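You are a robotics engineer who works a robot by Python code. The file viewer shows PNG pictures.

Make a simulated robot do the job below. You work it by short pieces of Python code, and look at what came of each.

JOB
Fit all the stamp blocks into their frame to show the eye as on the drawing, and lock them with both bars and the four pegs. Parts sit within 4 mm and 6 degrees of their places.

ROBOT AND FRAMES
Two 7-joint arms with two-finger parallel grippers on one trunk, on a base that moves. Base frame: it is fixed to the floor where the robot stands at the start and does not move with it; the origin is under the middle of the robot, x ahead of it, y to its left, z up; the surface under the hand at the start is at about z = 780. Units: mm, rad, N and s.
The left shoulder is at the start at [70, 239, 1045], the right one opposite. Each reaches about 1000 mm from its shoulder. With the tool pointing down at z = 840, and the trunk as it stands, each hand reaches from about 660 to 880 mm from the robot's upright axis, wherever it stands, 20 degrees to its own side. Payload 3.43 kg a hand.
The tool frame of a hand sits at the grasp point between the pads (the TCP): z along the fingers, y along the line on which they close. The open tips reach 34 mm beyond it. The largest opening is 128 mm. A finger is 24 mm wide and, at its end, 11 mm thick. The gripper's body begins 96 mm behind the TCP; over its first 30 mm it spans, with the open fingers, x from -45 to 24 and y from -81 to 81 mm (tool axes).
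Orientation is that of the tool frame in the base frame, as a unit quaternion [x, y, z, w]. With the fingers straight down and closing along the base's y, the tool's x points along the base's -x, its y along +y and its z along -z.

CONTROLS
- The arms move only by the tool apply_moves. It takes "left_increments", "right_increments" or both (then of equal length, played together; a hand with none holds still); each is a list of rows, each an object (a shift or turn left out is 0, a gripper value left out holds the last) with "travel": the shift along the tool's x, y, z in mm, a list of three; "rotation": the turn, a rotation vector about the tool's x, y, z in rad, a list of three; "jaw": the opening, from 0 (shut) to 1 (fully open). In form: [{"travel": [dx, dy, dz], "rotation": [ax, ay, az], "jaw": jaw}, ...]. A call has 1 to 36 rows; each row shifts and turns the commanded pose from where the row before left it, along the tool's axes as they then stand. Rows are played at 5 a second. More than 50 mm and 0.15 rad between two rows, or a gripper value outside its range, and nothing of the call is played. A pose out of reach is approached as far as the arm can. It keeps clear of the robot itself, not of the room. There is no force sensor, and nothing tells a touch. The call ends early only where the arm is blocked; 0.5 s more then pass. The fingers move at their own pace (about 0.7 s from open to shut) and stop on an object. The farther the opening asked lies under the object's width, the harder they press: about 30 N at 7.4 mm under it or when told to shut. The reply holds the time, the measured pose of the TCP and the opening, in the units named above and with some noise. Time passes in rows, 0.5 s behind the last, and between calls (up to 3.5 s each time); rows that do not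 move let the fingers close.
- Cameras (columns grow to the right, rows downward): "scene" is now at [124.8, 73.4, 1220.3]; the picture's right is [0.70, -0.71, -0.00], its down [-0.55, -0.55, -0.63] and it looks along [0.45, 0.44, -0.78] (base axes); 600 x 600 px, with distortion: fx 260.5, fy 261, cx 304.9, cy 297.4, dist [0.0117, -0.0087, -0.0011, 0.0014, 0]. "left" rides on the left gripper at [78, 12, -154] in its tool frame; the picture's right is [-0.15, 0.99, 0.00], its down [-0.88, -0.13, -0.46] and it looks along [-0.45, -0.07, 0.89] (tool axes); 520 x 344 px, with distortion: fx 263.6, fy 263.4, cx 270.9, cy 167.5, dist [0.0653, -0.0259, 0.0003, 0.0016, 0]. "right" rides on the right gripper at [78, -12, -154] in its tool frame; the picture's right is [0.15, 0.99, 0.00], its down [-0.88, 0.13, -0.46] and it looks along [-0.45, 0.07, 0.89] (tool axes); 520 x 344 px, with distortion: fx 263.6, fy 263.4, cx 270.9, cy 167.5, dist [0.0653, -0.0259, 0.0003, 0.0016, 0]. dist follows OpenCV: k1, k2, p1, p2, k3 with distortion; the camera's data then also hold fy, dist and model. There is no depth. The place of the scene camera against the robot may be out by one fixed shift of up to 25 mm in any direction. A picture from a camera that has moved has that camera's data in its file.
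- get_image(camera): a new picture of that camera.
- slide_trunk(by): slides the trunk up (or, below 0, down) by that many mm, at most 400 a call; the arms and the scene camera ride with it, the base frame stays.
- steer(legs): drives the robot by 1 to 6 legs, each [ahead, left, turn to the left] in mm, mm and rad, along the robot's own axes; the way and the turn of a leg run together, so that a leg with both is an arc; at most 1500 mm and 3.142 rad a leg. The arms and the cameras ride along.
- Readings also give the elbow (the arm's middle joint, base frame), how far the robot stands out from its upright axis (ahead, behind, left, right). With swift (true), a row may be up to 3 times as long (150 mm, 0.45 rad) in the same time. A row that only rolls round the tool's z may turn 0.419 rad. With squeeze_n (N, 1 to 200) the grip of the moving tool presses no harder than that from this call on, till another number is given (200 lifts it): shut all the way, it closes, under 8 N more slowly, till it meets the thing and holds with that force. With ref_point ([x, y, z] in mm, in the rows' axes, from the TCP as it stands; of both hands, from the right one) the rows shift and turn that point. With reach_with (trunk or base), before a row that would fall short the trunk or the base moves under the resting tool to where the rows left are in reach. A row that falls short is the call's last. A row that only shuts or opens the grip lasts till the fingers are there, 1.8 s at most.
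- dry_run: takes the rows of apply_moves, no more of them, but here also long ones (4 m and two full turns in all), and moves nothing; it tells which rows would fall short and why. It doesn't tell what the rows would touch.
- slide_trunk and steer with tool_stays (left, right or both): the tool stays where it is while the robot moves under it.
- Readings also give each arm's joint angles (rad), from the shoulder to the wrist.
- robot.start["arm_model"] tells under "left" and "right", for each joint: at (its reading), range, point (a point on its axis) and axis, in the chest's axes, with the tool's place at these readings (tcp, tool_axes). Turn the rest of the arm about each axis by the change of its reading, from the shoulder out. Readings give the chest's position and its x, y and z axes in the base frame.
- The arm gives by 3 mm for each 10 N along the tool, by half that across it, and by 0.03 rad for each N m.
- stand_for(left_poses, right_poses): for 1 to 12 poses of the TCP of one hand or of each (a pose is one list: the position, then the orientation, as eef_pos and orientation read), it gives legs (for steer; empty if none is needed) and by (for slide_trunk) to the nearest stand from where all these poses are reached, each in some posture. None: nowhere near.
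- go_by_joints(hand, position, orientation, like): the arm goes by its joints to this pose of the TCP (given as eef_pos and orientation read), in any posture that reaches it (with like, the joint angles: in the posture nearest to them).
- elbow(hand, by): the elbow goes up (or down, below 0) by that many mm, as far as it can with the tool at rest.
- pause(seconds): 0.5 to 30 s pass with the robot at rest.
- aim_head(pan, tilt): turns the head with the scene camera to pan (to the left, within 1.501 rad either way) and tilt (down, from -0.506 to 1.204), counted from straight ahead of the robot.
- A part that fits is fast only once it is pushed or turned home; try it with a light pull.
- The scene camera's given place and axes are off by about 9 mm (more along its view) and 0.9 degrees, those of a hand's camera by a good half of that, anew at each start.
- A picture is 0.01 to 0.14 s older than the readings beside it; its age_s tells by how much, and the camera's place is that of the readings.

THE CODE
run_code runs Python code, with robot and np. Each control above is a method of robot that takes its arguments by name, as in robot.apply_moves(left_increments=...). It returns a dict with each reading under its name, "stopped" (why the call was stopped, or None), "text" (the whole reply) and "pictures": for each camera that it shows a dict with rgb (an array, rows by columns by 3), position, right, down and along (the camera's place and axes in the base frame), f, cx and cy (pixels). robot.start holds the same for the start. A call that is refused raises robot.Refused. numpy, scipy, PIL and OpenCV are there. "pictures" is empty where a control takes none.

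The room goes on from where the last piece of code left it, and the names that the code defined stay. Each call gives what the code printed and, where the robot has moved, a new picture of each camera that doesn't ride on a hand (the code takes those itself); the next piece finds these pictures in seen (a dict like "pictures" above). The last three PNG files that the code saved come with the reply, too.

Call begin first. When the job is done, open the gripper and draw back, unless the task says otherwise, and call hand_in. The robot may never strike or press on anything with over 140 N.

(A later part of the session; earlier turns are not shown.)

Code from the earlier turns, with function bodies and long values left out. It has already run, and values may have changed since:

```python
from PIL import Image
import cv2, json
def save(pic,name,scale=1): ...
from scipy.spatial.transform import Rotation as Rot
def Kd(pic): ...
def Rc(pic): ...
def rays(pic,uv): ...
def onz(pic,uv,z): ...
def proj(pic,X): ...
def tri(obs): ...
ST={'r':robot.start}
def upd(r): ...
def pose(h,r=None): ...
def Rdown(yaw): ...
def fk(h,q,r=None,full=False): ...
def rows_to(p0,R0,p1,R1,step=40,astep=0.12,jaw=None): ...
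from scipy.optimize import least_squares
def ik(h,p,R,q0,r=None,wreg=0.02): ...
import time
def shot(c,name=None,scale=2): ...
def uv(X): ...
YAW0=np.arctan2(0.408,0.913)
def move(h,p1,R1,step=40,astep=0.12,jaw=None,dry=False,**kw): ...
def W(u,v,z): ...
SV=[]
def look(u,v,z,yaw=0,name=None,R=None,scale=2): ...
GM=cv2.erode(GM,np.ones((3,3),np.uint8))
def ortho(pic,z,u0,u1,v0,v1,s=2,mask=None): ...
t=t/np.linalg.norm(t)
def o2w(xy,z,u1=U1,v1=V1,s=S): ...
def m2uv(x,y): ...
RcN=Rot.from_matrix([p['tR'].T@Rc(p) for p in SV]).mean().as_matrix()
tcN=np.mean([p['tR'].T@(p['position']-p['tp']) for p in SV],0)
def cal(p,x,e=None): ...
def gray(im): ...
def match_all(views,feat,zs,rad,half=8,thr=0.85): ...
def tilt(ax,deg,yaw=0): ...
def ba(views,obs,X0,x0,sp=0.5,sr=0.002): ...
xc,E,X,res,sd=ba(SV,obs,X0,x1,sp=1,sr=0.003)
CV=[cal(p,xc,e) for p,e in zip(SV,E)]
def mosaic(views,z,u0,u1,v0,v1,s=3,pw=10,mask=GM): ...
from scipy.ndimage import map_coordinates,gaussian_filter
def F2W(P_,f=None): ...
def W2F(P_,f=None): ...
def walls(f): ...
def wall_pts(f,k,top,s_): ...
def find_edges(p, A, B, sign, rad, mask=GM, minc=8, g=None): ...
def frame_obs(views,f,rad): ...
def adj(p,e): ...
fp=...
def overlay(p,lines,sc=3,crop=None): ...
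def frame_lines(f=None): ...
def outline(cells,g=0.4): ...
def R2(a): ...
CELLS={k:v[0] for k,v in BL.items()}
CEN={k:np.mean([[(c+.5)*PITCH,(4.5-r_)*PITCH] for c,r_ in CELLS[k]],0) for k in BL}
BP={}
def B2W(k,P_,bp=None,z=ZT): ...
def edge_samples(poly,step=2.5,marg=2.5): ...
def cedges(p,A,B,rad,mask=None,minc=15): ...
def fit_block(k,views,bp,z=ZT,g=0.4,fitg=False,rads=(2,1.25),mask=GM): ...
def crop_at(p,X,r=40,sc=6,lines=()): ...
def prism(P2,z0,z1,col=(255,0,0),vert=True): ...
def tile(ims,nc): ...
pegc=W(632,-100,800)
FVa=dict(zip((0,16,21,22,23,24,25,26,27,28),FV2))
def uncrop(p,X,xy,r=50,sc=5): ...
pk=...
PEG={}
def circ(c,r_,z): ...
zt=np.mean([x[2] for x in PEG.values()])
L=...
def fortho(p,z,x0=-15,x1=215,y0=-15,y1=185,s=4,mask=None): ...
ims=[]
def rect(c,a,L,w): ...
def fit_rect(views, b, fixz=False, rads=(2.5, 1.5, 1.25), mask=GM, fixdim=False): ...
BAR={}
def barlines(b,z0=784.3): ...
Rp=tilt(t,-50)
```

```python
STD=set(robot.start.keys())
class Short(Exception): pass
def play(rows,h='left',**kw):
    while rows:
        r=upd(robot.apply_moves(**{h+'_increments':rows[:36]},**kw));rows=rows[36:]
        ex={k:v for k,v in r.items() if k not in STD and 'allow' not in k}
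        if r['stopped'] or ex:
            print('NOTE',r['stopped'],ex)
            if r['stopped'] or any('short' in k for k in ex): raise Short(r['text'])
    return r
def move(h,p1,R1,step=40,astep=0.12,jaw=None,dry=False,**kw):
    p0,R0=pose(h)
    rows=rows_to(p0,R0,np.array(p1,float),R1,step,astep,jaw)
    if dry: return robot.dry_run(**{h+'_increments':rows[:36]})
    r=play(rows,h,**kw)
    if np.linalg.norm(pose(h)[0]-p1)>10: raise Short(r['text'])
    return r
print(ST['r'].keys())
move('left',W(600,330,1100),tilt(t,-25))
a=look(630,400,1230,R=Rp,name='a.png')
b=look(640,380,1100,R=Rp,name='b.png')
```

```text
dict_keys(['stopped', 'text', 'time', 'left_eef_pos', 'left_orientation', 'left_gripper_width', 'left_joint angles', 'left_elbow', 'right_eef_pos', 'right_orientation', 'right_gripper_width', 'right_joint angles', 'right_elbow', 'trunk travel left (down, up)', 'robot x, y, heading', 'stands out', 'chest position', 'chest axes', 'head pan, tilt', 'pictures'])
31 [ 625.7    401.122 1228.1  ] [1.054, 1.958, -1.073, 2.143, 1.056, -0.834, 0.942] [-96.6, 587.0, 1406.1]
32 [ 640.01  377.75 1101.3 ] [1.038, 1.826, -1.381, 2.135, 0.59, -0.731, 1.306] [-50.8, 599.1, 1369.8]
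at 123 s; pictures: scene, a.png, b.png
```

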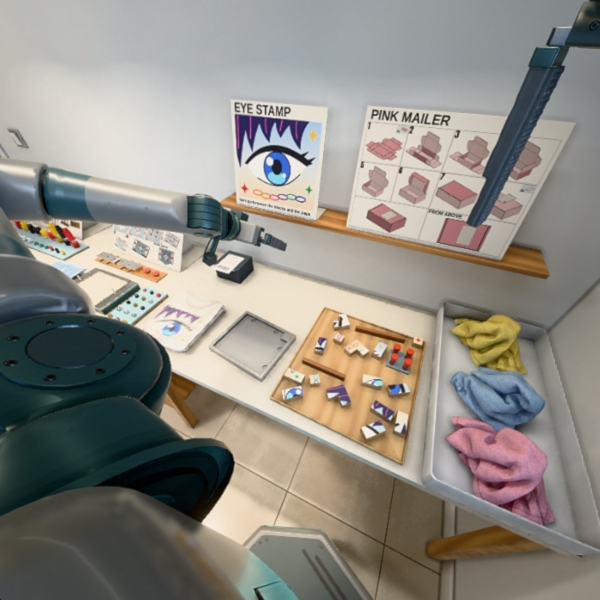

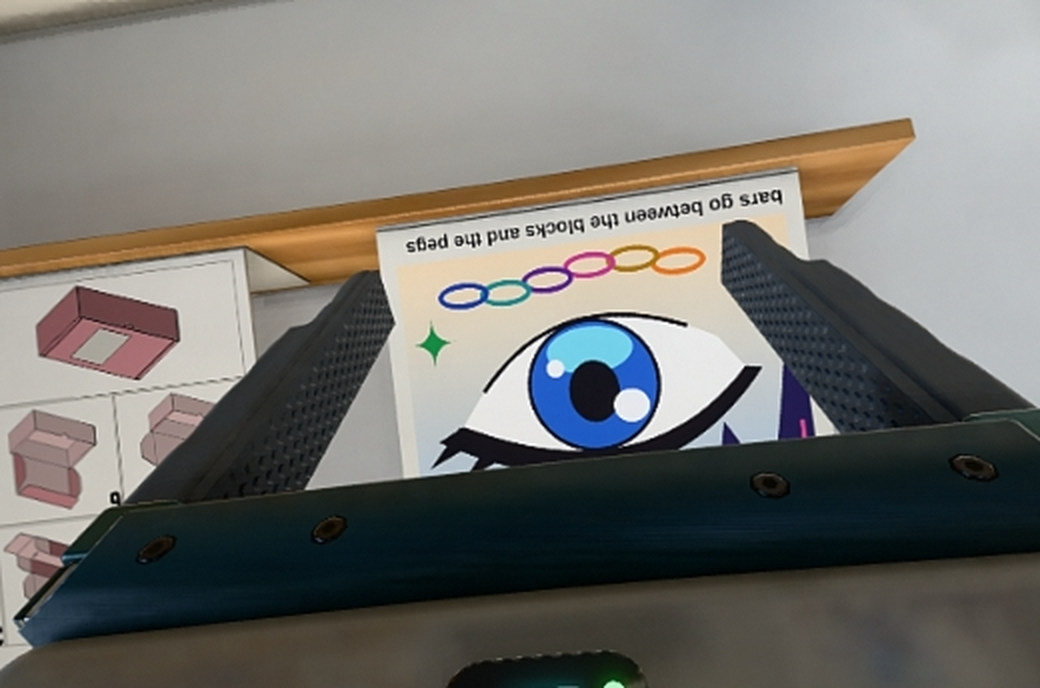

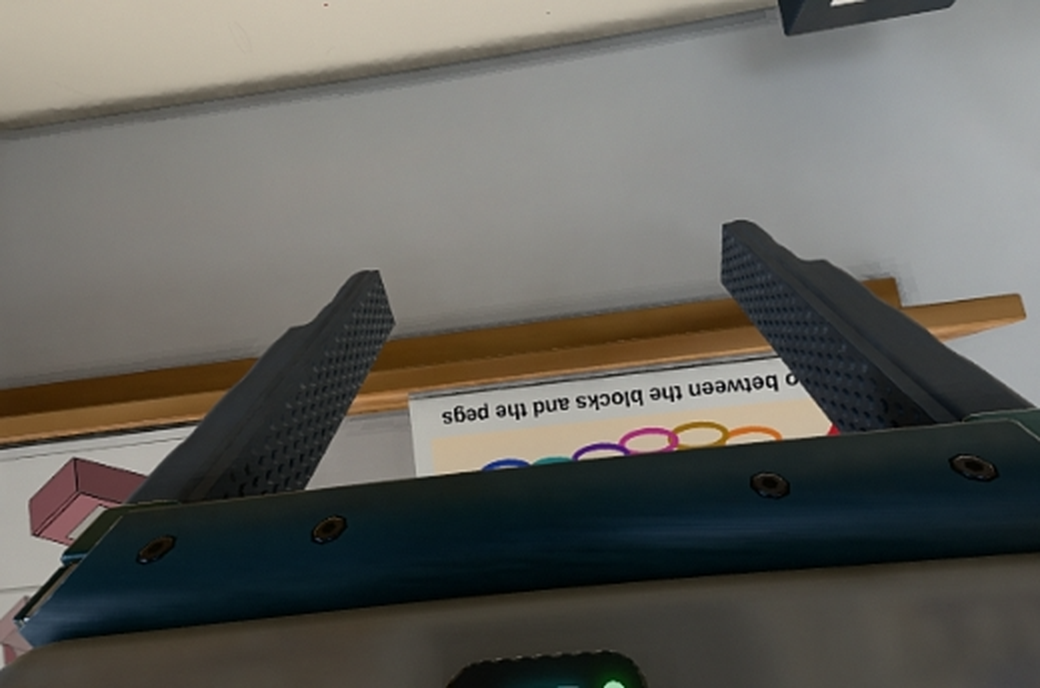

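```python
a_,b_=cal(SV[31],xc),cal(SV[32],xc)
for nm,pa,pb_ in [('front top',(915,136),(1026,316)),('front bottom',(910,118),(1019,293)),('card BR',(376,231),(409,393))]:
    X,e=tri([(a_,np.array(pa)/2),(b_,np.array(pb_)/2)]);print(nm,uv(X),e)
    if nm=='front bottom': zb=X[2]
print(uv(onz(a_,np.array([[2,249],[400,193],[700,149]])/2,zb)))
print('wall',uv(onz(b_,np.array([[100,120],[700,22]])/2,780)))
move('left',W(560,330,1080),tilt(t,-20));r=move('left',W(520,200,960),Rdown(YAW0));print(r['text'])
```

```text
front top [[ 797.227  641.618 1096.609]] [0.6915652923354917, 0.8004088235002441]
front bottom [[ 798.58   642.504 1082.687]] [0.8187385700977442, 0.9430738351362966]
card BR [[ 823.173  267.541 1097.253]] [1.0855666947817206, 1.2042414918578888]
[[ 803.382   -8.852 1082.687]
 [ 797.755  294.595 1082.687]
 [ 797.031  506.529 1082.687]]
wall [[915.038 -54.037 780.   ]
 [906.274 532.167 780.   ]]
time: 126.7
left_eef_pos: [392.1, 395.5, 960.0]
left_orientation: [-0.211, 0.978, 0.001, 0.0]
left_gripper_width: 128.3
left_joint angles: [0.937, 1.349, -1.213, 2.087, 1.319, -1.412, 1.159]
left_elbow: [122.5, 589.7, 1261.0]
right_eef_pos: [378.3, 26.3, 1407.2]
right_orientation: [0.0, 1.0, -0.001, -0.001]
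right_gripper_width: 128.0
right_joint angles: [1.932, 0.014, -1.086, 1.62, -1.147, 2.007, -1.351]
right_elbow: [408.9, -274.2, 1491.5]
left joints allow a turn about the tool's z of: [4.014, -1.745]
trunk travel left (down, up): [-806.0, 134.0]
robot x, y, heading: [-54.8, -59.7, -0.003]
stands out: [545.0, 299.0, 731.0, 308.0]
chest position: [-51.7, -56.8, 1326.0]
chest axes: [[1.0, 0.0001, -0.0035], [-0.0001, 1.0, -0.0022], [0.0035, 0.0022, 1.0]]
head pan, tilt: [0.852, 0.752]
at 127 s; pictures: scene
```

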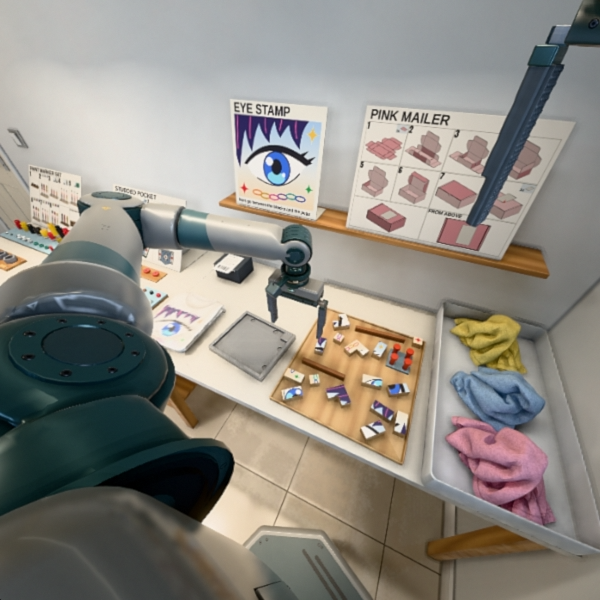

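```python
# calibrated camera in the tool frame
def mount(tcn=tcN):
    return tcn+xc[:3],RcN@Rot.from_rotvec(xc[3:]).as_matrix()
TC,RCT=mount()
def toolcam(p,tc=None):
    q=dict(p);q['position']=TC if tc is None else tc;q['right'],q['down'],q['along']=RCT.T;return q
def finger_lines(w,z1=34,z0=-20):
    L=[]
    for s_ in (-1,1):
        y=s_*w/2
        L+=[(np.array([[12,y,z0],[12,y,z1],[-12,y,z1],[-12,y,z0]]),(255,0,0)),(np.array([[12,y,z1],[12,y+s_*11,z1],[12,y+s_*11,z0]]),(0,255,0))]
    return L
q=toolcam(SV[22]);print(TC)
Image.fromarray(tile([crop_at(q,[0,-64,25],30,12,finger_lines(128.3)),crop_at(q,[0,64,25],30,12,finger_lines(128.3))],2)).save('a.png')
for z in (820,840,860,880): print(z,uv(onz(CV[4],np.array([[178,0],[330,380]])/2,z))[:,1],uv(onz(CV[3],np.array([[228,110],[320,330]])/2,z))[:,1],uv(onz(b_ if 0 else cal(SV[29],xc),np.array([[30,215],[200,378]])/2,z))[:,1])
```

```text
[  76.133    7.481 -156.696]
820 [-215.636 -215.715] [-213.884 -210.666] [-213.011 -223.638]
840 [-204.492 -204.565] [-202.824 -199.839] [-190.47  -200.567]
860 [-193.347 -193.415] [-191.764 -189.012] [-167.93  -177.497]
880 [-182.202 -182.264] [-180.704 -178.184] [-145.389 -154.427]
at 127 s; pictures: a.png
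```

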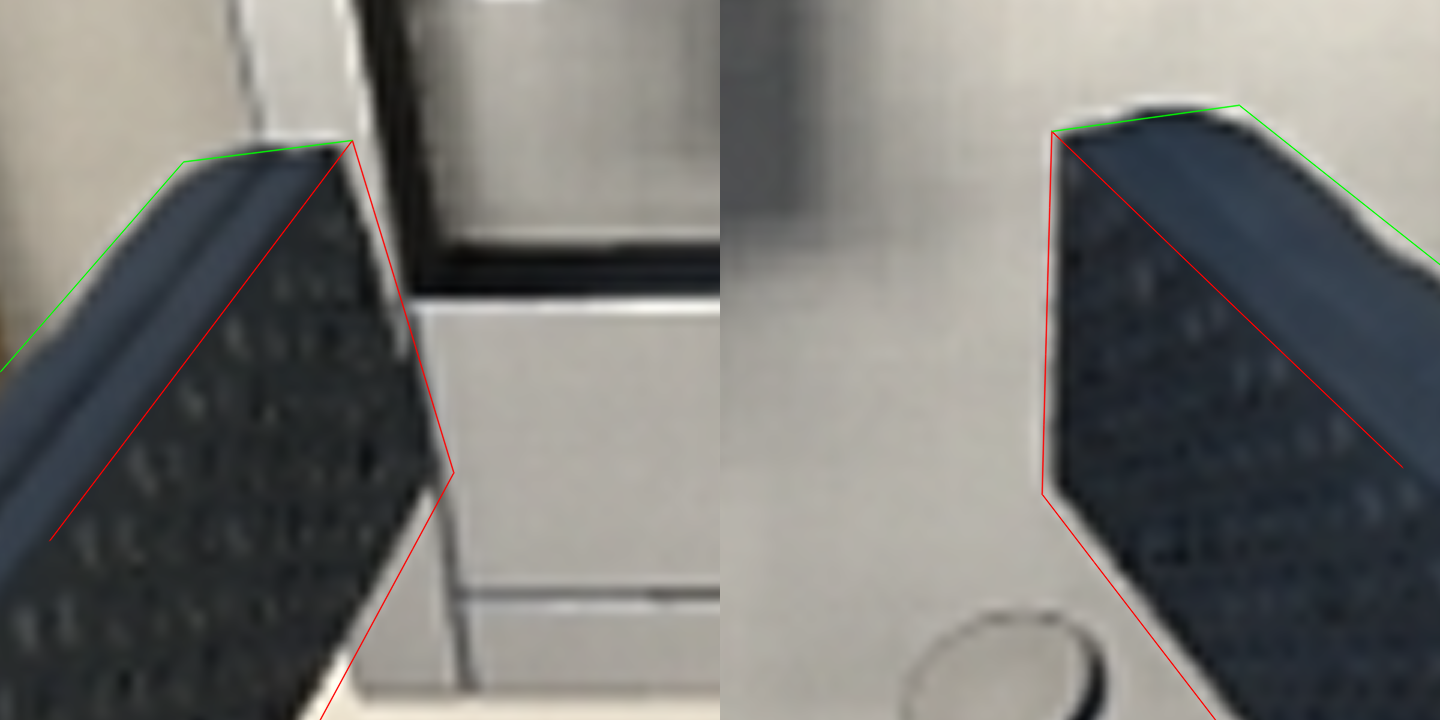

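```python
def jaw(w,nrows=1,**kw):
    return play([{'jaw':float(np.clip(w/128.,0,1))}]*nrows,**kw)
JP={}
move('left',W(480,380,900),Rdown(YAW0))
for w in (64,34,0):
    r=jaw(w);print(w,r['left_gripper_width'],r['time']);JP[w]=(shot('left'),r['left_gripper_width'])
r=jaw(40)
Image.fromarray(tile([crop_at(toolcam(p),[0,0,25],50,7,finger_lines(w)) for p,w in JP.values()],2)).save('a.png')
```

```text
64 64.1 129.0
34 33.9 129.6
0 0.0 130.4
at 131 s; pictures: scene, a.png
```

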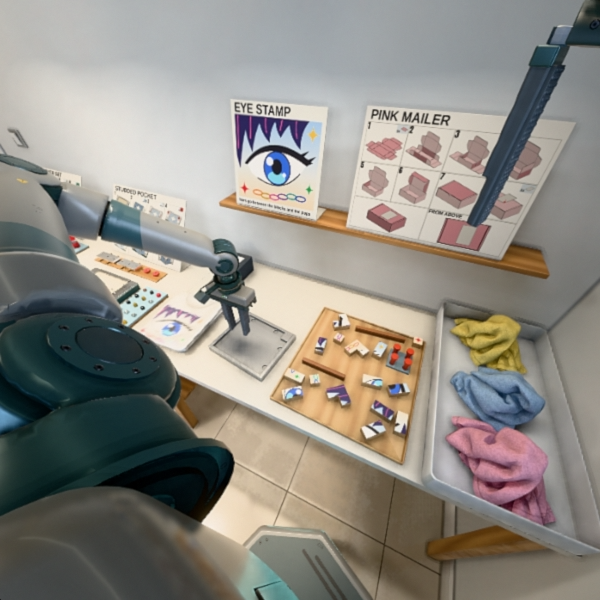

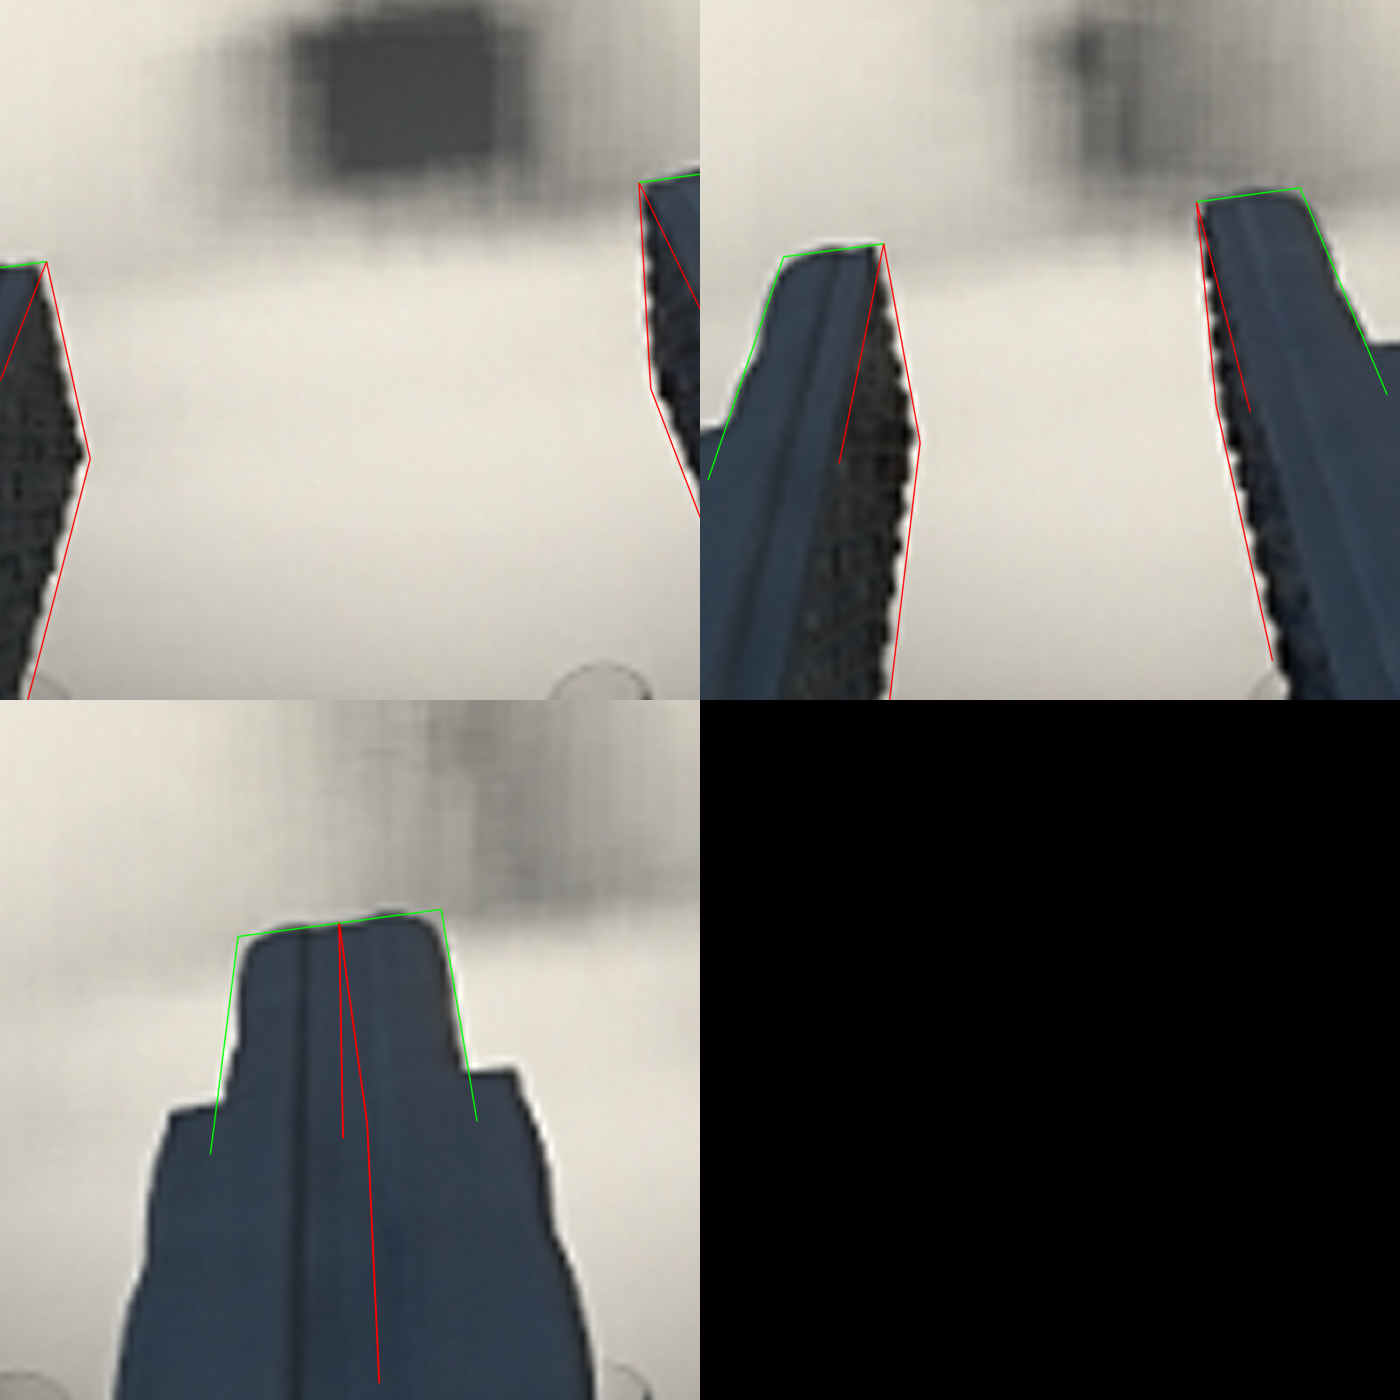

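```python
print('rim',[uv(tri(o)[0]) for o in [[(CV[5],(701/2,370/2)),(CV[4],(991/2,340/2))],[(CV[4],(428/2,388/2)),(CV[5],(168/2,425/2))]]])
KEYS=sorted(CELLS)
def grips(k):
    cs=CELLS[k];G=[]
    for r_ in sorted({r_ for c,r_ in cs}):
        cc=[c for c,rr in cs if rr==r_];G.append(('X',np.array([(min(cc)+max(cc)+1)/2*28,(4.5-r_)*28]),len(cc)*28-.5))
    for c in sorted({c for c,r_ in cs}):
        rr=[r_ for cc,r_ in cs if cc==c];G.append(('Y',np.array([(c+.5)*28,(5-(min(rr)+max(rr)+1)/2)*28]),len(rr)*28-.5))
    if len(cs)==2: G.append(('X' if cs[0][0]==cs[1][0] else 'Y',CEN[k].copy(),27.5))
    return G
def finger_rects(g,extra):
    ax,c,w=g;out=[]
    for s_ in (-1,1):
        a,b=s_*w/2,s_*(w/2+extra+11);a,b=min(a,b),max(a,b)
        out.append((c[0]+a,c[0]+b,c[1]-12,c[1]+12) if ax=='X' else (c[0]-12,c[0]+12,c[1]+a,c[1]+b))
    return out
def cell_rects(k): return [(c*28+.25,c*28+27.75,(4-r_)*28+.25,(4-r_)*28+27.75) for c,r_ in CELLS[k]]
def ov(a,b): return a[0]<b[1] and b[0]<a[1] and a[2]<b[3] and b[2]<a[3]
def sh(a,d): return (a[0]+d[0],a[1]+d[0],a[2]+d[1],a[3]+d[1])
def dense(poly,st=1.):
    return np.vstack([np.linspace(poly[i],poly[(i+1)%len(poly)],int(np.linalg.norm(poly[i]-poly[(i+1)%len(poly)])/st)+2) for i in range(len(poly))])
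def tray_obst():
    O={k:dense(B2W(k,outline(CELLS[k],.25))[:,:2]) for k in KEYS}
    for k,b in BAR.items(): O['bar'+k]=dense(rect(b[:2],b[2],b[3],b[4]))
    for k,X in PEG.items(): O['peg'+k]=circ(X,11,0)[:,:2]
    return O
OB=tray_obst()
def clear(k,g,extra=3):
    res={}
    for kk,Pn in OB.items():
        if kk==k: continue
        L=(Pn-BP[k][:2])@R2(BP[k][2])+CEN[k];dm=1e9
        for a in finger_rects(g,extra):
            dx=np.maximum(np.maximum(a[0]-L[:,0],L[:,0]-a[1]),0);dy=np.maximum(np.maximum(a[2]-L[:,1],L[:,1]-a[3]),0);dm=min(dm,np.hypot(dx,dy).min())
        if dm<6: res[kk]=round(dm,1)
    return res
for k in KEYS: print(k,[(g[0],tuple(g[1]),g[2],clear(k,g)) for g in grips(k)])
```

```text
rim [array([[756.569, 197.436, 794.26 ]]), array([[ 745.188, -165.359,  798.495]])]
A [('X', (np.float64(28.0), np.float64(126.0)), 55.5, {}), ('X', (np.float64(14.0), np.float64(98.0)), 27.5, {}), ('Y', (np.float64(14.0), np.float64(112.0)), 55.5, {}), ('Y', (np.float64(42.0), np.float64(126.0)), 27.5, {})]
B [('X', (np.float64(112.0), np.float64(126.0)), 55.5, {'F': np.float64(0.0)}), ('Y', (np.float64(98.0), np.float64(126.0)), 27.5, {}), ('Y', (np.float64(126.0), np.float64(126.0)), 27.5, {'E': np.float64(1.3)}), ('Y', (np.float64(112.0), np.float64(126.0)), 27.5, {'E': np.float64(1.3)})]
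C [('X', (np.float64(70.0), np.float64(126.0)), 27.5, {}), ('X', (np.float64(70.0), np.float64(98.0)), 27.5, {}), ('Y', (np.float64(70.0), np.float64(112.0)), 55.5, {}), ('X', (np.float64(70.0), np.float64(112.0)), 27.5, {})]
D [('X', (np.float64(154.0), np.float64(126.0)), 27.5, {'pegfl': np.float64(4.3)}), ('X', (np.float64(154.0), np.float64(98.0)), 27.5, {'M': np.float64(0.0)}), ('Y', (np.float64(154.0), np.float64(112.0)), 55.5, {}), ('X', (np.float64(154.0), np.float64(112.0)), 27.5, {})]
E [('X', (np.float64(42.0), np.float64(98.0)), 27.5, {}), ('X', (np.float64(42.0), np.float64(70.0)), 27.5, {}), ('Y', (np.float64(42.0), np.float64(84.0)), 55.5, {'B': np.float64(4.6)}), ('X', (np.float64(42.0), np.float64(84.0)), 27.5, {})]
F [('X', (np.float64(14.0), np.float64(70.0)), 27.5, {'B': np.float64(0.0)}), ('X', (np.float64(14.0), np.float64(42.0)), 27.5, {'B': np.float64(0.0)}), ('Y', (np.float64(14.0), np.float64(56.0)), 55.5, {}), ('X', (np.float64(14.0), np.float64(56.0)), 27.5, {'B': np.float64(0.0)})]
G [('X', (np.float64(70.0), np.float64(70.0)), 27.5, {'K': np.float64(0.0)}), ('X', (np.float64(70.0), np.float64(42.0)), 27.5, {}), ('Y', (np.float64(70.0), np.float64(56.0)), 55.5, {}), ('X', (np.float64(70.0), np.float64(56.0)), 27.5, {})]
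H [('X', (np.float64(98.0), np.float64(98.0)), 27.5, {}), ('X', (np.float64(98.0), np.float64(70.0)), 27.5, {}), ('Y', (np.float64(98.0), np.float64(84.0)), 55.5, {'J': np.float64(3.0)}), ('X', (np.float64(98.0), np.float64(84.0)), 27.5, {})]
I [('X', (np.float64(126.0), np.float64(98.0)), 27.5, {}), ('X', (np.float64(140.0), np.float64(70.0)), 55.5, {}), ('Y', (np.float64(126.0), np.float64(84.0)), 55.5, {}), ('Y', (np.float64(154.0), np.float64(70.0)), 27.5, {})]
J [('X', (np.float64(112.0), np.float64(42.0)), 55.5, {'H': np.float64(1.3)}), ('Y', (np.float64(98.0), np.float64(42.0)), 27.5, {}), ('Y', (np.float64(126.0), np.float64(42.0)), 27.5, {}), ('Y', (np.float64(112.0), np.float64(42.0)), 27.5, {})]
K [('X', (np.float64(154.0), np.float64(42.0)), 27.5, {'G': np.float64(0.0)}), ('X', (np.float64(154.0), np.float64(14.0)), 27.5, {}), ('Y', (np.float64(154.0), np.float64(28.0)), 55.5, {'O': np.float64(1.1)}), ('X', (np.float64(154.0), np.float64(28.0)), 27.5, {})]
L [('X', (np.float64(14.0), np.float64(14.0)), 27.5, {}), ('Y', (np.float64(14.0), np.float64(14.0)), 27.5, {})]
M [('X', (np.float64(42.0), np.float64(42.0)), 27.5, {}), ('X', (np.float64(56.0), np.float64(14.0)), 55.5, {}), ('Y', (np.float64(42.0), np.float64(28.0)), 55.5, {'D': np.float64(3.9)}), ('Y', (np.float64(70.0), np.float64(14.0)), 27.5, {})]
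N [('X', (np.float64(98.0), np.float64(14.0)), 27.5, {}), ('Y', (np.float64(98.0), np.float64(14.0)), 27.5, {})]
O [('X', (np.float64(126.0), np.float64(14.0)), 27.5, {}), ('Y', (np.float64(126.0), np.float64(14.0)), 27.5, {'K': np.float64(0.5)})]
at 131 s; pictures: none, as the robot has not moved
```

```python
GR={k:grips(k) for k in KEYS};CL={k:[clear(k,g) for g in GR[k]] for k in KEYS}
owner={c:k for k in KEYS for c in CELLS[k]}
bit={k:1<<i for i,k in enumerate(KEYS)}
def maskof(rects,k): return sum(bit[j] for j in KEYS if j!=k and any(ov(a,b) for a in rects for b in cell_rects(j)))
OPT={}
for k in KEYS:
    OPT[k]=[]
    side={}
    for nm,d_ in dict(l=(-1,0),r=(1,0),u=(0,-1),d=(0,1)).items():
        side[nm]=sum({bit[owner[(c+d_[0],r_+d_[1])]] for c,r_ in CELLS[k] if owner.get((c+d_[0],r_+d_[1]),k)!=k})
    wl=any(c==0 for c,r_ in CELLS[k]);wd=any(r_==4 for c,r_ in CELLS[k])
    for g,cl in zip(GR[k],CL[k]):
        need=sum(bit[j] for j,v in cl.items() if v<2.5 and j in bit)
        for d_ in [(0,0),(15,0),(0,15),(-15,0),(0,-15)]:
            if (d_[0]<0 and wl) or (d_[1]<0 and wd): continue
            R_=[sh(a,d_) for a in finger_rects(g,2)+cell_rects(k)]+cell_rects(k)
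            if d_!=(0,0): R_+=[sh(a,(d_[0]*2.4,d_[1]*2.4)) for a in cell_rects(k)]
            cost=(10 if d_!=(0,0) else 0)+np.linalg.norm(g[1]-CEN[k])/14+(0.5 if g[2]>30 else 0)
            OPT[k].append((maskof(R_,k),need,cost,g,d_,side,wl,wd))
from functools import lru_cache
@lru_cache(None)
def best(S_):
    if S_==(1<<15)-1: return 0,()
    bb=(1e9,())
    for k in KEYS:
        if S_&bit[k]: continue
        c0=None
        for m,need,cost,g,d_,side,wl,wd in OPT[k]:
            if m&S_ or (need&S_)!=need: continue
            cost+=(4 if side['l']&S_ and side['r']&S_ else 1 if wl and side['r']&S_ else 0)+(4 if side['u']&S_ and side['d']&S_ else 1 if wd and side['u']&S_ else 0)
            if c0 is None or cost<c0[0]: c0=(cost,(k,g[0],tuple(g[1].tolist()),g[2],d_,round(cost,1)))
        if c0 is None: continue
        c1,p1=best(S_|bit[k])
        if c0[0]+c1<bb[0]: bb=(c0[0]+c1,(c0[1],)+p1)
    return bb
c,pl=best(0);print(c)
for x in pl: print(x)
```

```text
54.73606797749979
('K', 'X', (154.0, 28.0), 27.5, (0, 0), np.float64(0.0))
('O', 'Y', (126.0, 14.0), 27.5, (0, 0), np.float64(0.0))
('N', 'Y', (98.0, 14.0), 27.5, (0, 0), np.float64(0.0))
('J', 'Y', (112.0, 42.0), 27.5, (0, 15), np.float64(10.0))
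('I', 'X', (140.0, 70.0), 55.5, (0, 0), np.float64(1.2))
('D', 'X', (154.0, 126.0), 27.5, (0, 0), np.float64(1.0))
('B', 'Y', (98.0, 126.0), 27.5, (0, 0), np.float64(1.0))
('H', 'X', (98.0, 84.0), 27.5, (-15, 0), np.float64(14.0))
('G', 'Y', (70.0, 56.0), 55.5, (0, 0), np.float64(0.5))
('M', 'Y', (42.0, 28.0), 55.5, (0, 0), np.float64(2.2))
('L', 'Y', (14.0, 14.0), 27.5, (0, 0), np.float64(1.0))
('F', 'X', (14.0, 70.0), 27.5, (0, 0), np.float64(2.0))
('E', 'X', (42.0, 98.0), 27.5, (0, 0), np.float64(5.0))
('A', 'X', (28.0, 126.0), 55.5, (0, 0), np.float64(2.2))
('C', 'Y', (70.0, 112.0), 55.5, (0, 15), np.float64(14.5))
at 131 s; pictures: none, as the robot has not moved
```

```python
ZF=fp[6]           # frame floor
ZB=ZF+24.0         # block tops in the frame
def snap():
    p=robot.get_image(camera='left')['pictures']['left'];q=cal(p,xc);q['jaw']=ST['r']['left_gripper_width'];q['raw']=p;return q
def tool_of(p):
    R=Rc(p)@RCT.T;return p['position']-R@TC,R
BODY=np.ones((344,520),np.uint8);cv2.fillPoly(BODY,[np.int32(np.array([[0,600],[60,545],[100,498],[315,482],[832,426],[1040,398],[1040,688],[0,688]])/2)],0)
def hull_mask(m,p,X,dil=0):
    c=(X-p['position'])@Rc(p)
    if c[:,2].min()<15 or (np.hypot(c[:,0],c[:,1])/c[:,2]).min()>1.5: return
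    if (np.hypot(c[:,0],c[:,1])/c[:,2]).max()>1.7: return
    h=cv2.convexHull(np.float32(proj(p,X))).reshape(-1,2)
    cv2.fillPoly(m,[np.int32(np.round(h*16))],0,shift=4)
    if dil: cv2.polylines(m,[np.int32(np.round(h*16))],True,0,2*dil+1,shift=4)
def box(x0,x1,y0,y1,z0,z1): return np.array([[x,y,z] for x in(x0,x1) for y in(y0,y1) for z in(z0,z1)],float)
def gmask(p,zcut=34):
    m=BODY.copy();q=toolcam(p);w=p['jaw']
    for s_ in(-1,1):
        hull_mask(m,q,box(-12,12,s_*w/2,s_*(w/2+11),-14,zcut),1)
        hull_mask(m,q,box(-12,12,s_*w/2,s_*(w/2+17),-96,-10),1)
    return m
def block_mask(m,p,k,bp,z,dil=2):
    for a in cell_rects(k):
        C_=np.array([[a[0],a[2]],[a[1],a[2]],[a[1],a[3]],[a[0],a[3]]])
        hull_mask(m,p,np.vstack([B2W(k,C_,bp,z),B2W(k,C_,bp,z-24)]),dil)
TPL={}
def tpl_pts(k,inset=0.4,st=0.7):
    o=outline(CELLS[k],inset).astype(np.float32);lo,hi=o.min(0),o.max(0)
    G=np.array([[x,y] for x in np.linspace(lo[0],hi[0],int((hi[0]-lo[0])/st)) for y in np.linspace(lo[1],hi[1],int((hi[1]-lo[1])/st))])
    dd=np.array([cv2.pointPolygonTest(o,(float(x),float(y)),True) for x,y in G])
    return G[dd>=-1e-3]
def sample(im,q): return np.stack([map_coordinates(im[...,c],[q[:,1],q[:,0]],order=1,mode='nearest') for c in range(3)],-1)
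def blur(p,s_=0.6):
    key='b%.2f'%s_
    if key not in p: p[key]=cv2.GaussianBlur(p['rgb'].astype(np.float32),(0,0),s_)
    return p[key]
def vis(m,q): return map_coordinates(m,[q[:,1],q[:,0]],order=0,mode='constant')>0
INM=np.zeros((344,520),np.uint8);INM[3:-3,3:-3]=1
def make_tpl(k,views,bp,masks=None):
    G=tpl_pts(k,0.9);X=B2W(k,G,bp);L=[]
    for i,p in enumerate(views):
        if ((X-p['position'])@p['along']).min()<50: continue
        q=proj(p,X)
        if vis((GM if masks is None else masks[i])*INM,q).all():
            d_=np.linalg.norm(p['position']-X.mean(0));L.append((d_,sample(blur(p),q)))
    L.sort(key=lambda a:a[0]);L=L[:4]
    TPL[k]=(G,np.mean([a[1] for a in L],0));return [round(a[0]) for a in L]
for k in KEYS: print(k,make_tpl(k,CV,BP[k]),end='; ')
def photo_res(im,q,T,G):
    I=sample(im,q);out=[]
    for c in range(3):
        A=np.c_[T[:,c],np.ones(len(T)),T[:,c]*G[:,0],T[:,c]*G[:,1]]
        co=np.linalg.lstsq(A,I[:,c],rcond=None)[0];out.append(I[:,c]-A@co)
    return np.concatenate(out)
def locate(p,blocks={},frame=False,occl=[],verbose=False,sp=0.6,sr=0.0012,m0=None):
    """blocks: {k:(bp,z)} known poses.  returns the picture with its camera pose refined"""
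    m=(gmask(p) if m0 is None else m0.copy())*INM;e=np.zeros(6)
    for k,bp,z in occl: block_mask(m,p,k,bp,z,3)
    for it,(rad,sb) in enumerate([(3,1.3),(1.5,0.6)]):
        q=adj(p,e);B_=[];O=[]
        for k,(bp,z) in blocks.items():
            G,T=TPL[k];X=B2W(k,G,bp,z)
            c=(X-q['position'])@Rc(q)
            if c[:,2].min()<50 or (np.hypot(c[:,0],c[:,1])/c[:,2]).max()>1.3: continue
            ok=vis(cv2.erode(m,np.ones((3,3),np.uint8)),proj(q,X));ok[1::2]=False
            if ok.sum()>250 and T[ok].std(0).max()>14: B_.append((k,X[ok],T[ok],(G[ok]-CEN[k])/28))
        if frame:
            mf=m.copy()
            for k,(bp,z) in blocks.items(): block_mask(mf,q,k,bp,z,2)
            for X in FOCC: hull_mask(mf,q,X,2)
            cF=W2F(q['position'])[0];g=cv2.cvtColor(p['rgb'],cv2.COLOR_RGB2GRAY).astype(float)
            for k,(a,b,nn) in enumerate(walls(fp)):
                if np.dot(cF[:2]-np.array(a),nn)<40: continue
                L=np.linalg.norm(np.subtract(a,b));s_=np.linspace(5/L,1-5/L,max(3,int(L/4)))
                c=(wall_pts(fp,k,1,s_)-q['position'])@Rc(q);s_=s_[(c[:,2]>50)&(np.hypot(c[:,0],c[:,1])/c[:,2]<1.3)]
                if len(s_)<3: continue
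                T_=proj(q,wall_pts(fp,k,1,s_));Bt=proj(q,wall_pts(fp,k,0,s_));T2=proj(q,wall_pts(fp,k,1,s_+0.01))
                tt=T2-T_;tt/=np.linalg.norm(tt,axis=1,keepdims=True);N=np.c_[-tt[:,1],tt[:,0]];N*=np.sign(((Bt-T_)*N).sum(1))[:,None]
                for top,A,sg in((1,T_,-1),(0,Bt,1)):
                    Q,ok=find_edges(p,A,N,sg,rad,mask=mf,minc=20,g=g)
                    if ok.sum()>=3: O.append((wall_pts(fp,k,top,s_[ok]),Q[ok],N[ok]))
        im=blur(p,sb)
        def f(e):
            q=adj(p,e);out=[e/[sp,sp,sp,sr,sr,sr]]
            for k,X,T,G in B_:
                rr=photo_res(im,proj(q,X),T,G)/15;out.append(0.25*rr/(1+rr**2)**0.3)
            for X,Q,N in O:
                rr=((proj(q,X)-Q)*N).sum(1)/0.3;out.append(0.6*rr/(1+rr**2)**0.35)
            return np.concatenate(out)
        sc_=np.array([1,1,1,.005,.005,.005])
        s_=least_squares(lambda y:f((y-10)*sc_),e/sc_+10,diff_step=2e-3,max_nfev=12);e=(s_.x-10)*sc_
    q=adj(p,e);q['e']=e;q['used']=[b[0] for b in B_]+[sum(len(o[0]) for o in O)]
    if verbose: print('loc',e*[1,1,1,1e3,1e3,1e3],q['used'])
    return q
FOCC=[]
def stepw(d,rv=(0,0,0),n=1,**kw):
    """shift by d and turn by rv, both in base axes"""
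    p0,R0=pose('left');R1=Rot.from_rotvec(rv).as_matrix()@R0
    return play(rows_to(p0,R0,p0+np.array(d,float),R1,step=max(np.linalg.norm(d)/n+1e-6,0.01) if n>1 else 40),**kw)
move('left',F2W([100,100,880])[0],Rdown(YAW0-0.127))
prev=None
for d_ in [(0,0,0),(0,0,0),(0.3,0,0),(0.3,0,0),(-0.3,0,0),(-0.3,0,0),(0,0.5,0),(0,-0.5,0),(0,0,-0.5),(0,0,0.5),(2,2,-2),(-2,-2,2)]:
    r=stepw(d_);t0=time.time();q=locate(snap(),frame=True);tp,tR=tool_of(q)
    if prev is not None: print(d_,tp-prev[0],Rot.from_matrix(tR@prev[1].T).as_rotvec()*1e3,'e',q['e'][:3],q['used'],np.array(r['left_eef_pos'])-tp,round(time.time()-t0,1))
    prev=(tp,tR)
```

```text
A [252, 295, 297, 305]; B [276, 283, 291, 301]; C [289, 295, 312, 319]; D [303, 327, 330, 349]; E [292, 337, 341, 349]; F [288, 301, 311, 357]; G [295, 298, 342, 358]; H [298, 302, 308, 311]; I [322, 445, 457]; J [265, 287, 295, 300]; K [340, 352, 360, 375]; L [346, 498, 509]; M [302, 304, 310, 352]; N [297, 317, 339, 345]; O [289, 311, 321, 323]; (0, 0, 0) [-0.333 -0.198  0.234] [ 0.009 -0.545 -0.023] e [ 0.219 -0.018  0.542] [192] [-0.078 -0.892 -0.706] 1.8
(0.3, 0, 0) [ 0.037  0.123 -0.078] [0.019 0.299 0.145] e [ 0.203 -0.01   0.586] [193] [-0.015 -0.814 -0.728] 1.9
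(0.3, 0, 0) [-0.016 -0.004 -0.018] [-0.02  -0.073 -0.003] e [ 0.176 -0.011  0.463] [193] [ 0.001 -0.911 -0.71 ] 1.9
(-0.3, 0, 0) [ 0.02  -0.014  0.003] [-0.031 -0.048 -0.029] e [ 0.187 -0.018  0.563] [193] [-0.019 -0.896 -0.713] 2.0
(-0.3, 0, 0) [ 0.013 -0.02   0.004] [ 0.061 -0.013  0.002] e [0.198 0.053 0.465] [193] [-0.031 -0.876 -0.717] 1.9
(0, 0.5, 0) [-0.785  0.056  0.591] [-0.447  0.53   0.145] e [ 0.294 -0.533 -0.196] [193] [ 0.354  1.168 -0.508] 1.8
(0, -0.5, 0) [-0.301 -0.025  0.06 ] [-0.135  0.144  0.127] e [ 0.217 -0.647 -0.122] [193] [ 0.555  1.293 -0.569] 1.9
(0, 0, -0.5) [ 1.178 -0.225 -0.62 ] [0.532 1.141 0.135] e [ 0.57  -0.065 -0.961] [193] [ 0.577  0.118 -0.349] 1.8
(0, 0, 0.5) [-0.094 -0.301  0.372] [-1.557 -1.308 -0.266] e [-0.324 -0.806  0.527] [193] [ 0.371 -0.382 -0.021] 1.9
(2, 2, -2) [ 1.675  2.03  -2.317] [ 1.053 -0.644  0.846] e [-0.037 -0.105 -0.154] [193] [ 1.296 -0.512 -0.304] 2.0
(-2, -2, 2) [-1.524 -2.149  2.698] [-1.334  1.276 -2.513] e [-0.094 -0.252 -0.44 ] [191] [ 0.82  -1.363  0.398] 2.1
at 137 s; pictures: scene
```

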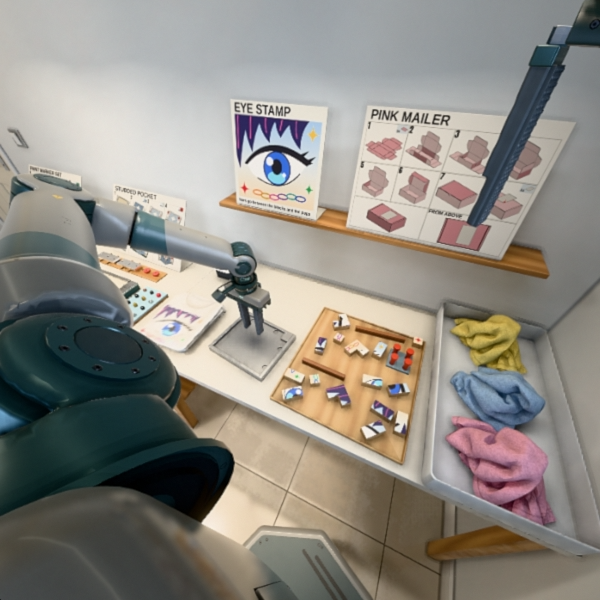

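```python
def meas():
    q=locate(snap(),frame=True);return tool_of(q)
prev=meas();org=prev[0].copy();cum=np.zeros(3)
for d_ in [(1,0,0),(1,0,0),(1,0,0),(-1,0,0),(-1,0,0),(-1,0,0),(0,1,0),(0,1,0),(0,-1,0),(0,-1,0),(0,0,-5),(0,0,-5),(0,0,-5),(0,0,15),(5,0,0),(-5,0,0)]:
    r=stepw(d_);a=meas();upd(robot.pause(seconds=0.7));b=meas();cum+=d_
    print(d_,'err',b[0]-prev[0]-d_,'settle',b[0]-a[0],'cum',b[0]-org-cum,Rot.from_matrix(b[1]@prev[1].T).as_rotvec()*1e3,r['left_joint angles'],r['chest position'])
    prev=b
```

```text
(1, 0, 0) err [-0.456  0.438  0.184] settle [0.411 0.195 0.163] cum [-0.456  0.438  0.184] [ 1.461 -0.98   2.011] [0.721, 1.548, -1.299, 1.874, 1.356, -1.021, 0.677] [-52.3, -57.3, 1324.7]
(1, 0, 0) err [-0.844  0.116 -0.356] settle [ 0.233  0.195 -0.337] cum [-1.299  0.554 -0.172] [-0.004  0.015 -0.045] [0.721, 1.546, -1.299, 1.873, 1.358, -1.023, 0.675] [-52.3, -57.3, 1324.7]
(1, 0, 0) err [0.768 0.409 0.607] settle [ 0.135 -0.033 -0.047] cum [-0.531  0.963  0.435] [-0.941 -0.809  0.023] [0.723, 1.543, -1.295, 1.868, 1.36, -1.026, 0.672] [-52.3, -57.3, 1324.7]
(-1, 0, 0) err [ 0.238  0.001 -0.415] settle [-0.147  0.081  0.018] cum [-0.294  0.965  0.02 ] [ 0.927  3.407 -0.213] [0.721, 1.545, -1.297, 1.869, 1.358, -1.025, 0.674] [-52.3, -57.3, 1324.7]
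(-1, 0, 0) err [-0.739 -0.025  0.755] settle [-0.16   0.134 -0.028] cum [-1.032  0.939  0.774] [ 0.929 -4.13  -0.149] [0.719, 1.548, -1.297, 1.873, 1.358, -1.023, 0.674] [-52.3, -57.3, 1324.7]
(-1, 0, 0) err [ 0.536 -0.587 -0.371] settle [-0.469 -0.572 -0.364] cum [-0.496  0.352  0.403] [ 0.07  -0.093 -0.229] [0.719, 1.548, -1.297, 1.873, 1.358, -1.023, 0.674] [-52.3, -57.3, 1324.7]
(0, 1, 0) err [-0.067  0.154 -0.463] settle [-0.182  0.173 -0.06 ] cum [-0.563  0.506 -0.059] [-1.924  2.565 -0.755] [0.717, 1.55, -1.299, 1.873, 1.358, -1.019, 0.674] [-52.3, -57.3, 1324.7]
(0, 1, 0) err [-0.357 -0.219  0.556] settle [-0.052  0.169  0.806] cum [-0.92   0.287  0.497] [ 0.546 -2.165  0.077] [0.717, 1.55, -1.299, 1.871, 1.36, -1.018, 0.67] [-52.3, -57.3, 1324.7]
(0, -1, 0) err [-0.091  0.432 -0.475] settle [-0.09  -0.564 -0.473] cum [-1.011  0.718  0.022] [0.218 1.965 0.218] [0.717, 1.55, -1.297, 1.871, 1.36, -1.019, 0.67] [-52.3, -57.3, 1324.7]
(0, -1, 0) err [ 0.343 -0.1   -0.34 ] settle [ 0.049 -0.214 -0.057] cum [-0.668  0.619 -0.318] [-1.122  0.278  0.248] [0.717, 1.548, -1.297, 1.874, 1.356, -1.019, 0.675] [-52.3, -57.3, 1324.7]
(0, 0, -5) err [-0.161 -0.287  0.498] settle [0.209 0.086 0.034] cum [-0.829  0.331  0.179] [ 0.642 -0.049  0.607] [0.712, 1.543, -1.3, 1.869, 1.351, -1.012, 0.679] [-52.3, -57.3, 1324.7]
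(0, 0, -5) err [-0.053 -0.358  0.127] settle [ 0.248  0.244 -0.518] cum [-0.882 -0.026  0.306] [-0.514 -0.041  0.141] [0.707, 1.538, -1.304, 1.864, 1.346, -1.004, 0.681] [-52.2, -57.3, 1324.7]
(0, 0, -5) err [-0.832 -0.301 -0.449] settle [-0.177  0.062  0.097] cum [-1.714 -0.328 -0.143] [ 1.542 -0.984 -0.887] [0.698, 1.531, -1.309, 1.855, 1.34, -0.993, 0.682] [-52.2, -57.3, 1324.7]
(0, 0, 15) err [ 0.604 -0.315  0.382] settle [ 0.024  0.162 -0.071] cum [-1.109 -0.643  0.239] [-1.21   0.348  0.321] [0.71, 1.548, -1.292, 1.878, 1.353, -1.021, 0.681] [-52.5, -57.5, 1324.7]
(5, 0, 0) err [ 0.681 -0.033  0.045] settle [ 0.839 -0.737  0.575] cum [-0.429 -0.676  0.283] [2.587 0.356 0.471] [0.716, 1.539, -1.286, 1.866, 1.358, -1.03, 0.675] [-52.2, -57.3, 1324.7]
(-5, 0, 0) err [ 0.165  0.772 -0.392] settle [-0.247  0.206 -0.137] cum [-0.263  0.095 -0.109] [-1.955  1.644  0.065] [0.71, 1.548, -1.288, 1.874, 1.354, -1.021, 0.677] [-52.5, -57.3, 1324.7]
at 156 s; pictures: scene
```

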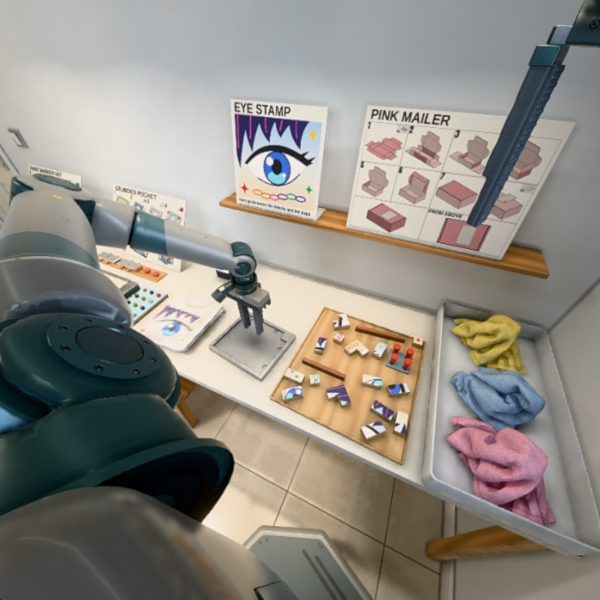

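```python
def outer_lines(th=10,z0=780.5,z1=800.3):
    Wi,Di=fp[3:5];C_=np.array([[-th,-th],[Wi+th,-th],[Wi+th,Di+th],[-th,Di+th]])
    return prism(F2W(np.c_[C_,np.zeros(4)]),z0,z1,(0,0,255))
move('left',F2W([15,15,850])[0],Rdown(YAW0-0.127));upd(robot.pause(seconds=0.5));p=snap()
q=locate(p,frame=True,verbose=True)
Image.fromarray(overlay(q,frame_lines()+outer_lines(),4,(120,0,520,240))).save('a.png')
Image.fromarray(overlay(q,[],4,(120,0,520,240))).save('b.png')
Image.fromarray(tile([crop_at(FVa[23],F2W([190,0,795]),40,8,frame_lines()+outer_lines()),crop_at(CV[1],F2W([198,160,795]),40,8,frame_lines()+outer_lines())],2)).save('c.png')
```

```text
loc [-0.013  0.254 -0.164  0.45   0.079 -0.022] [58]
at 158 s; pictures: scene, a.png, b.png, c.png
```

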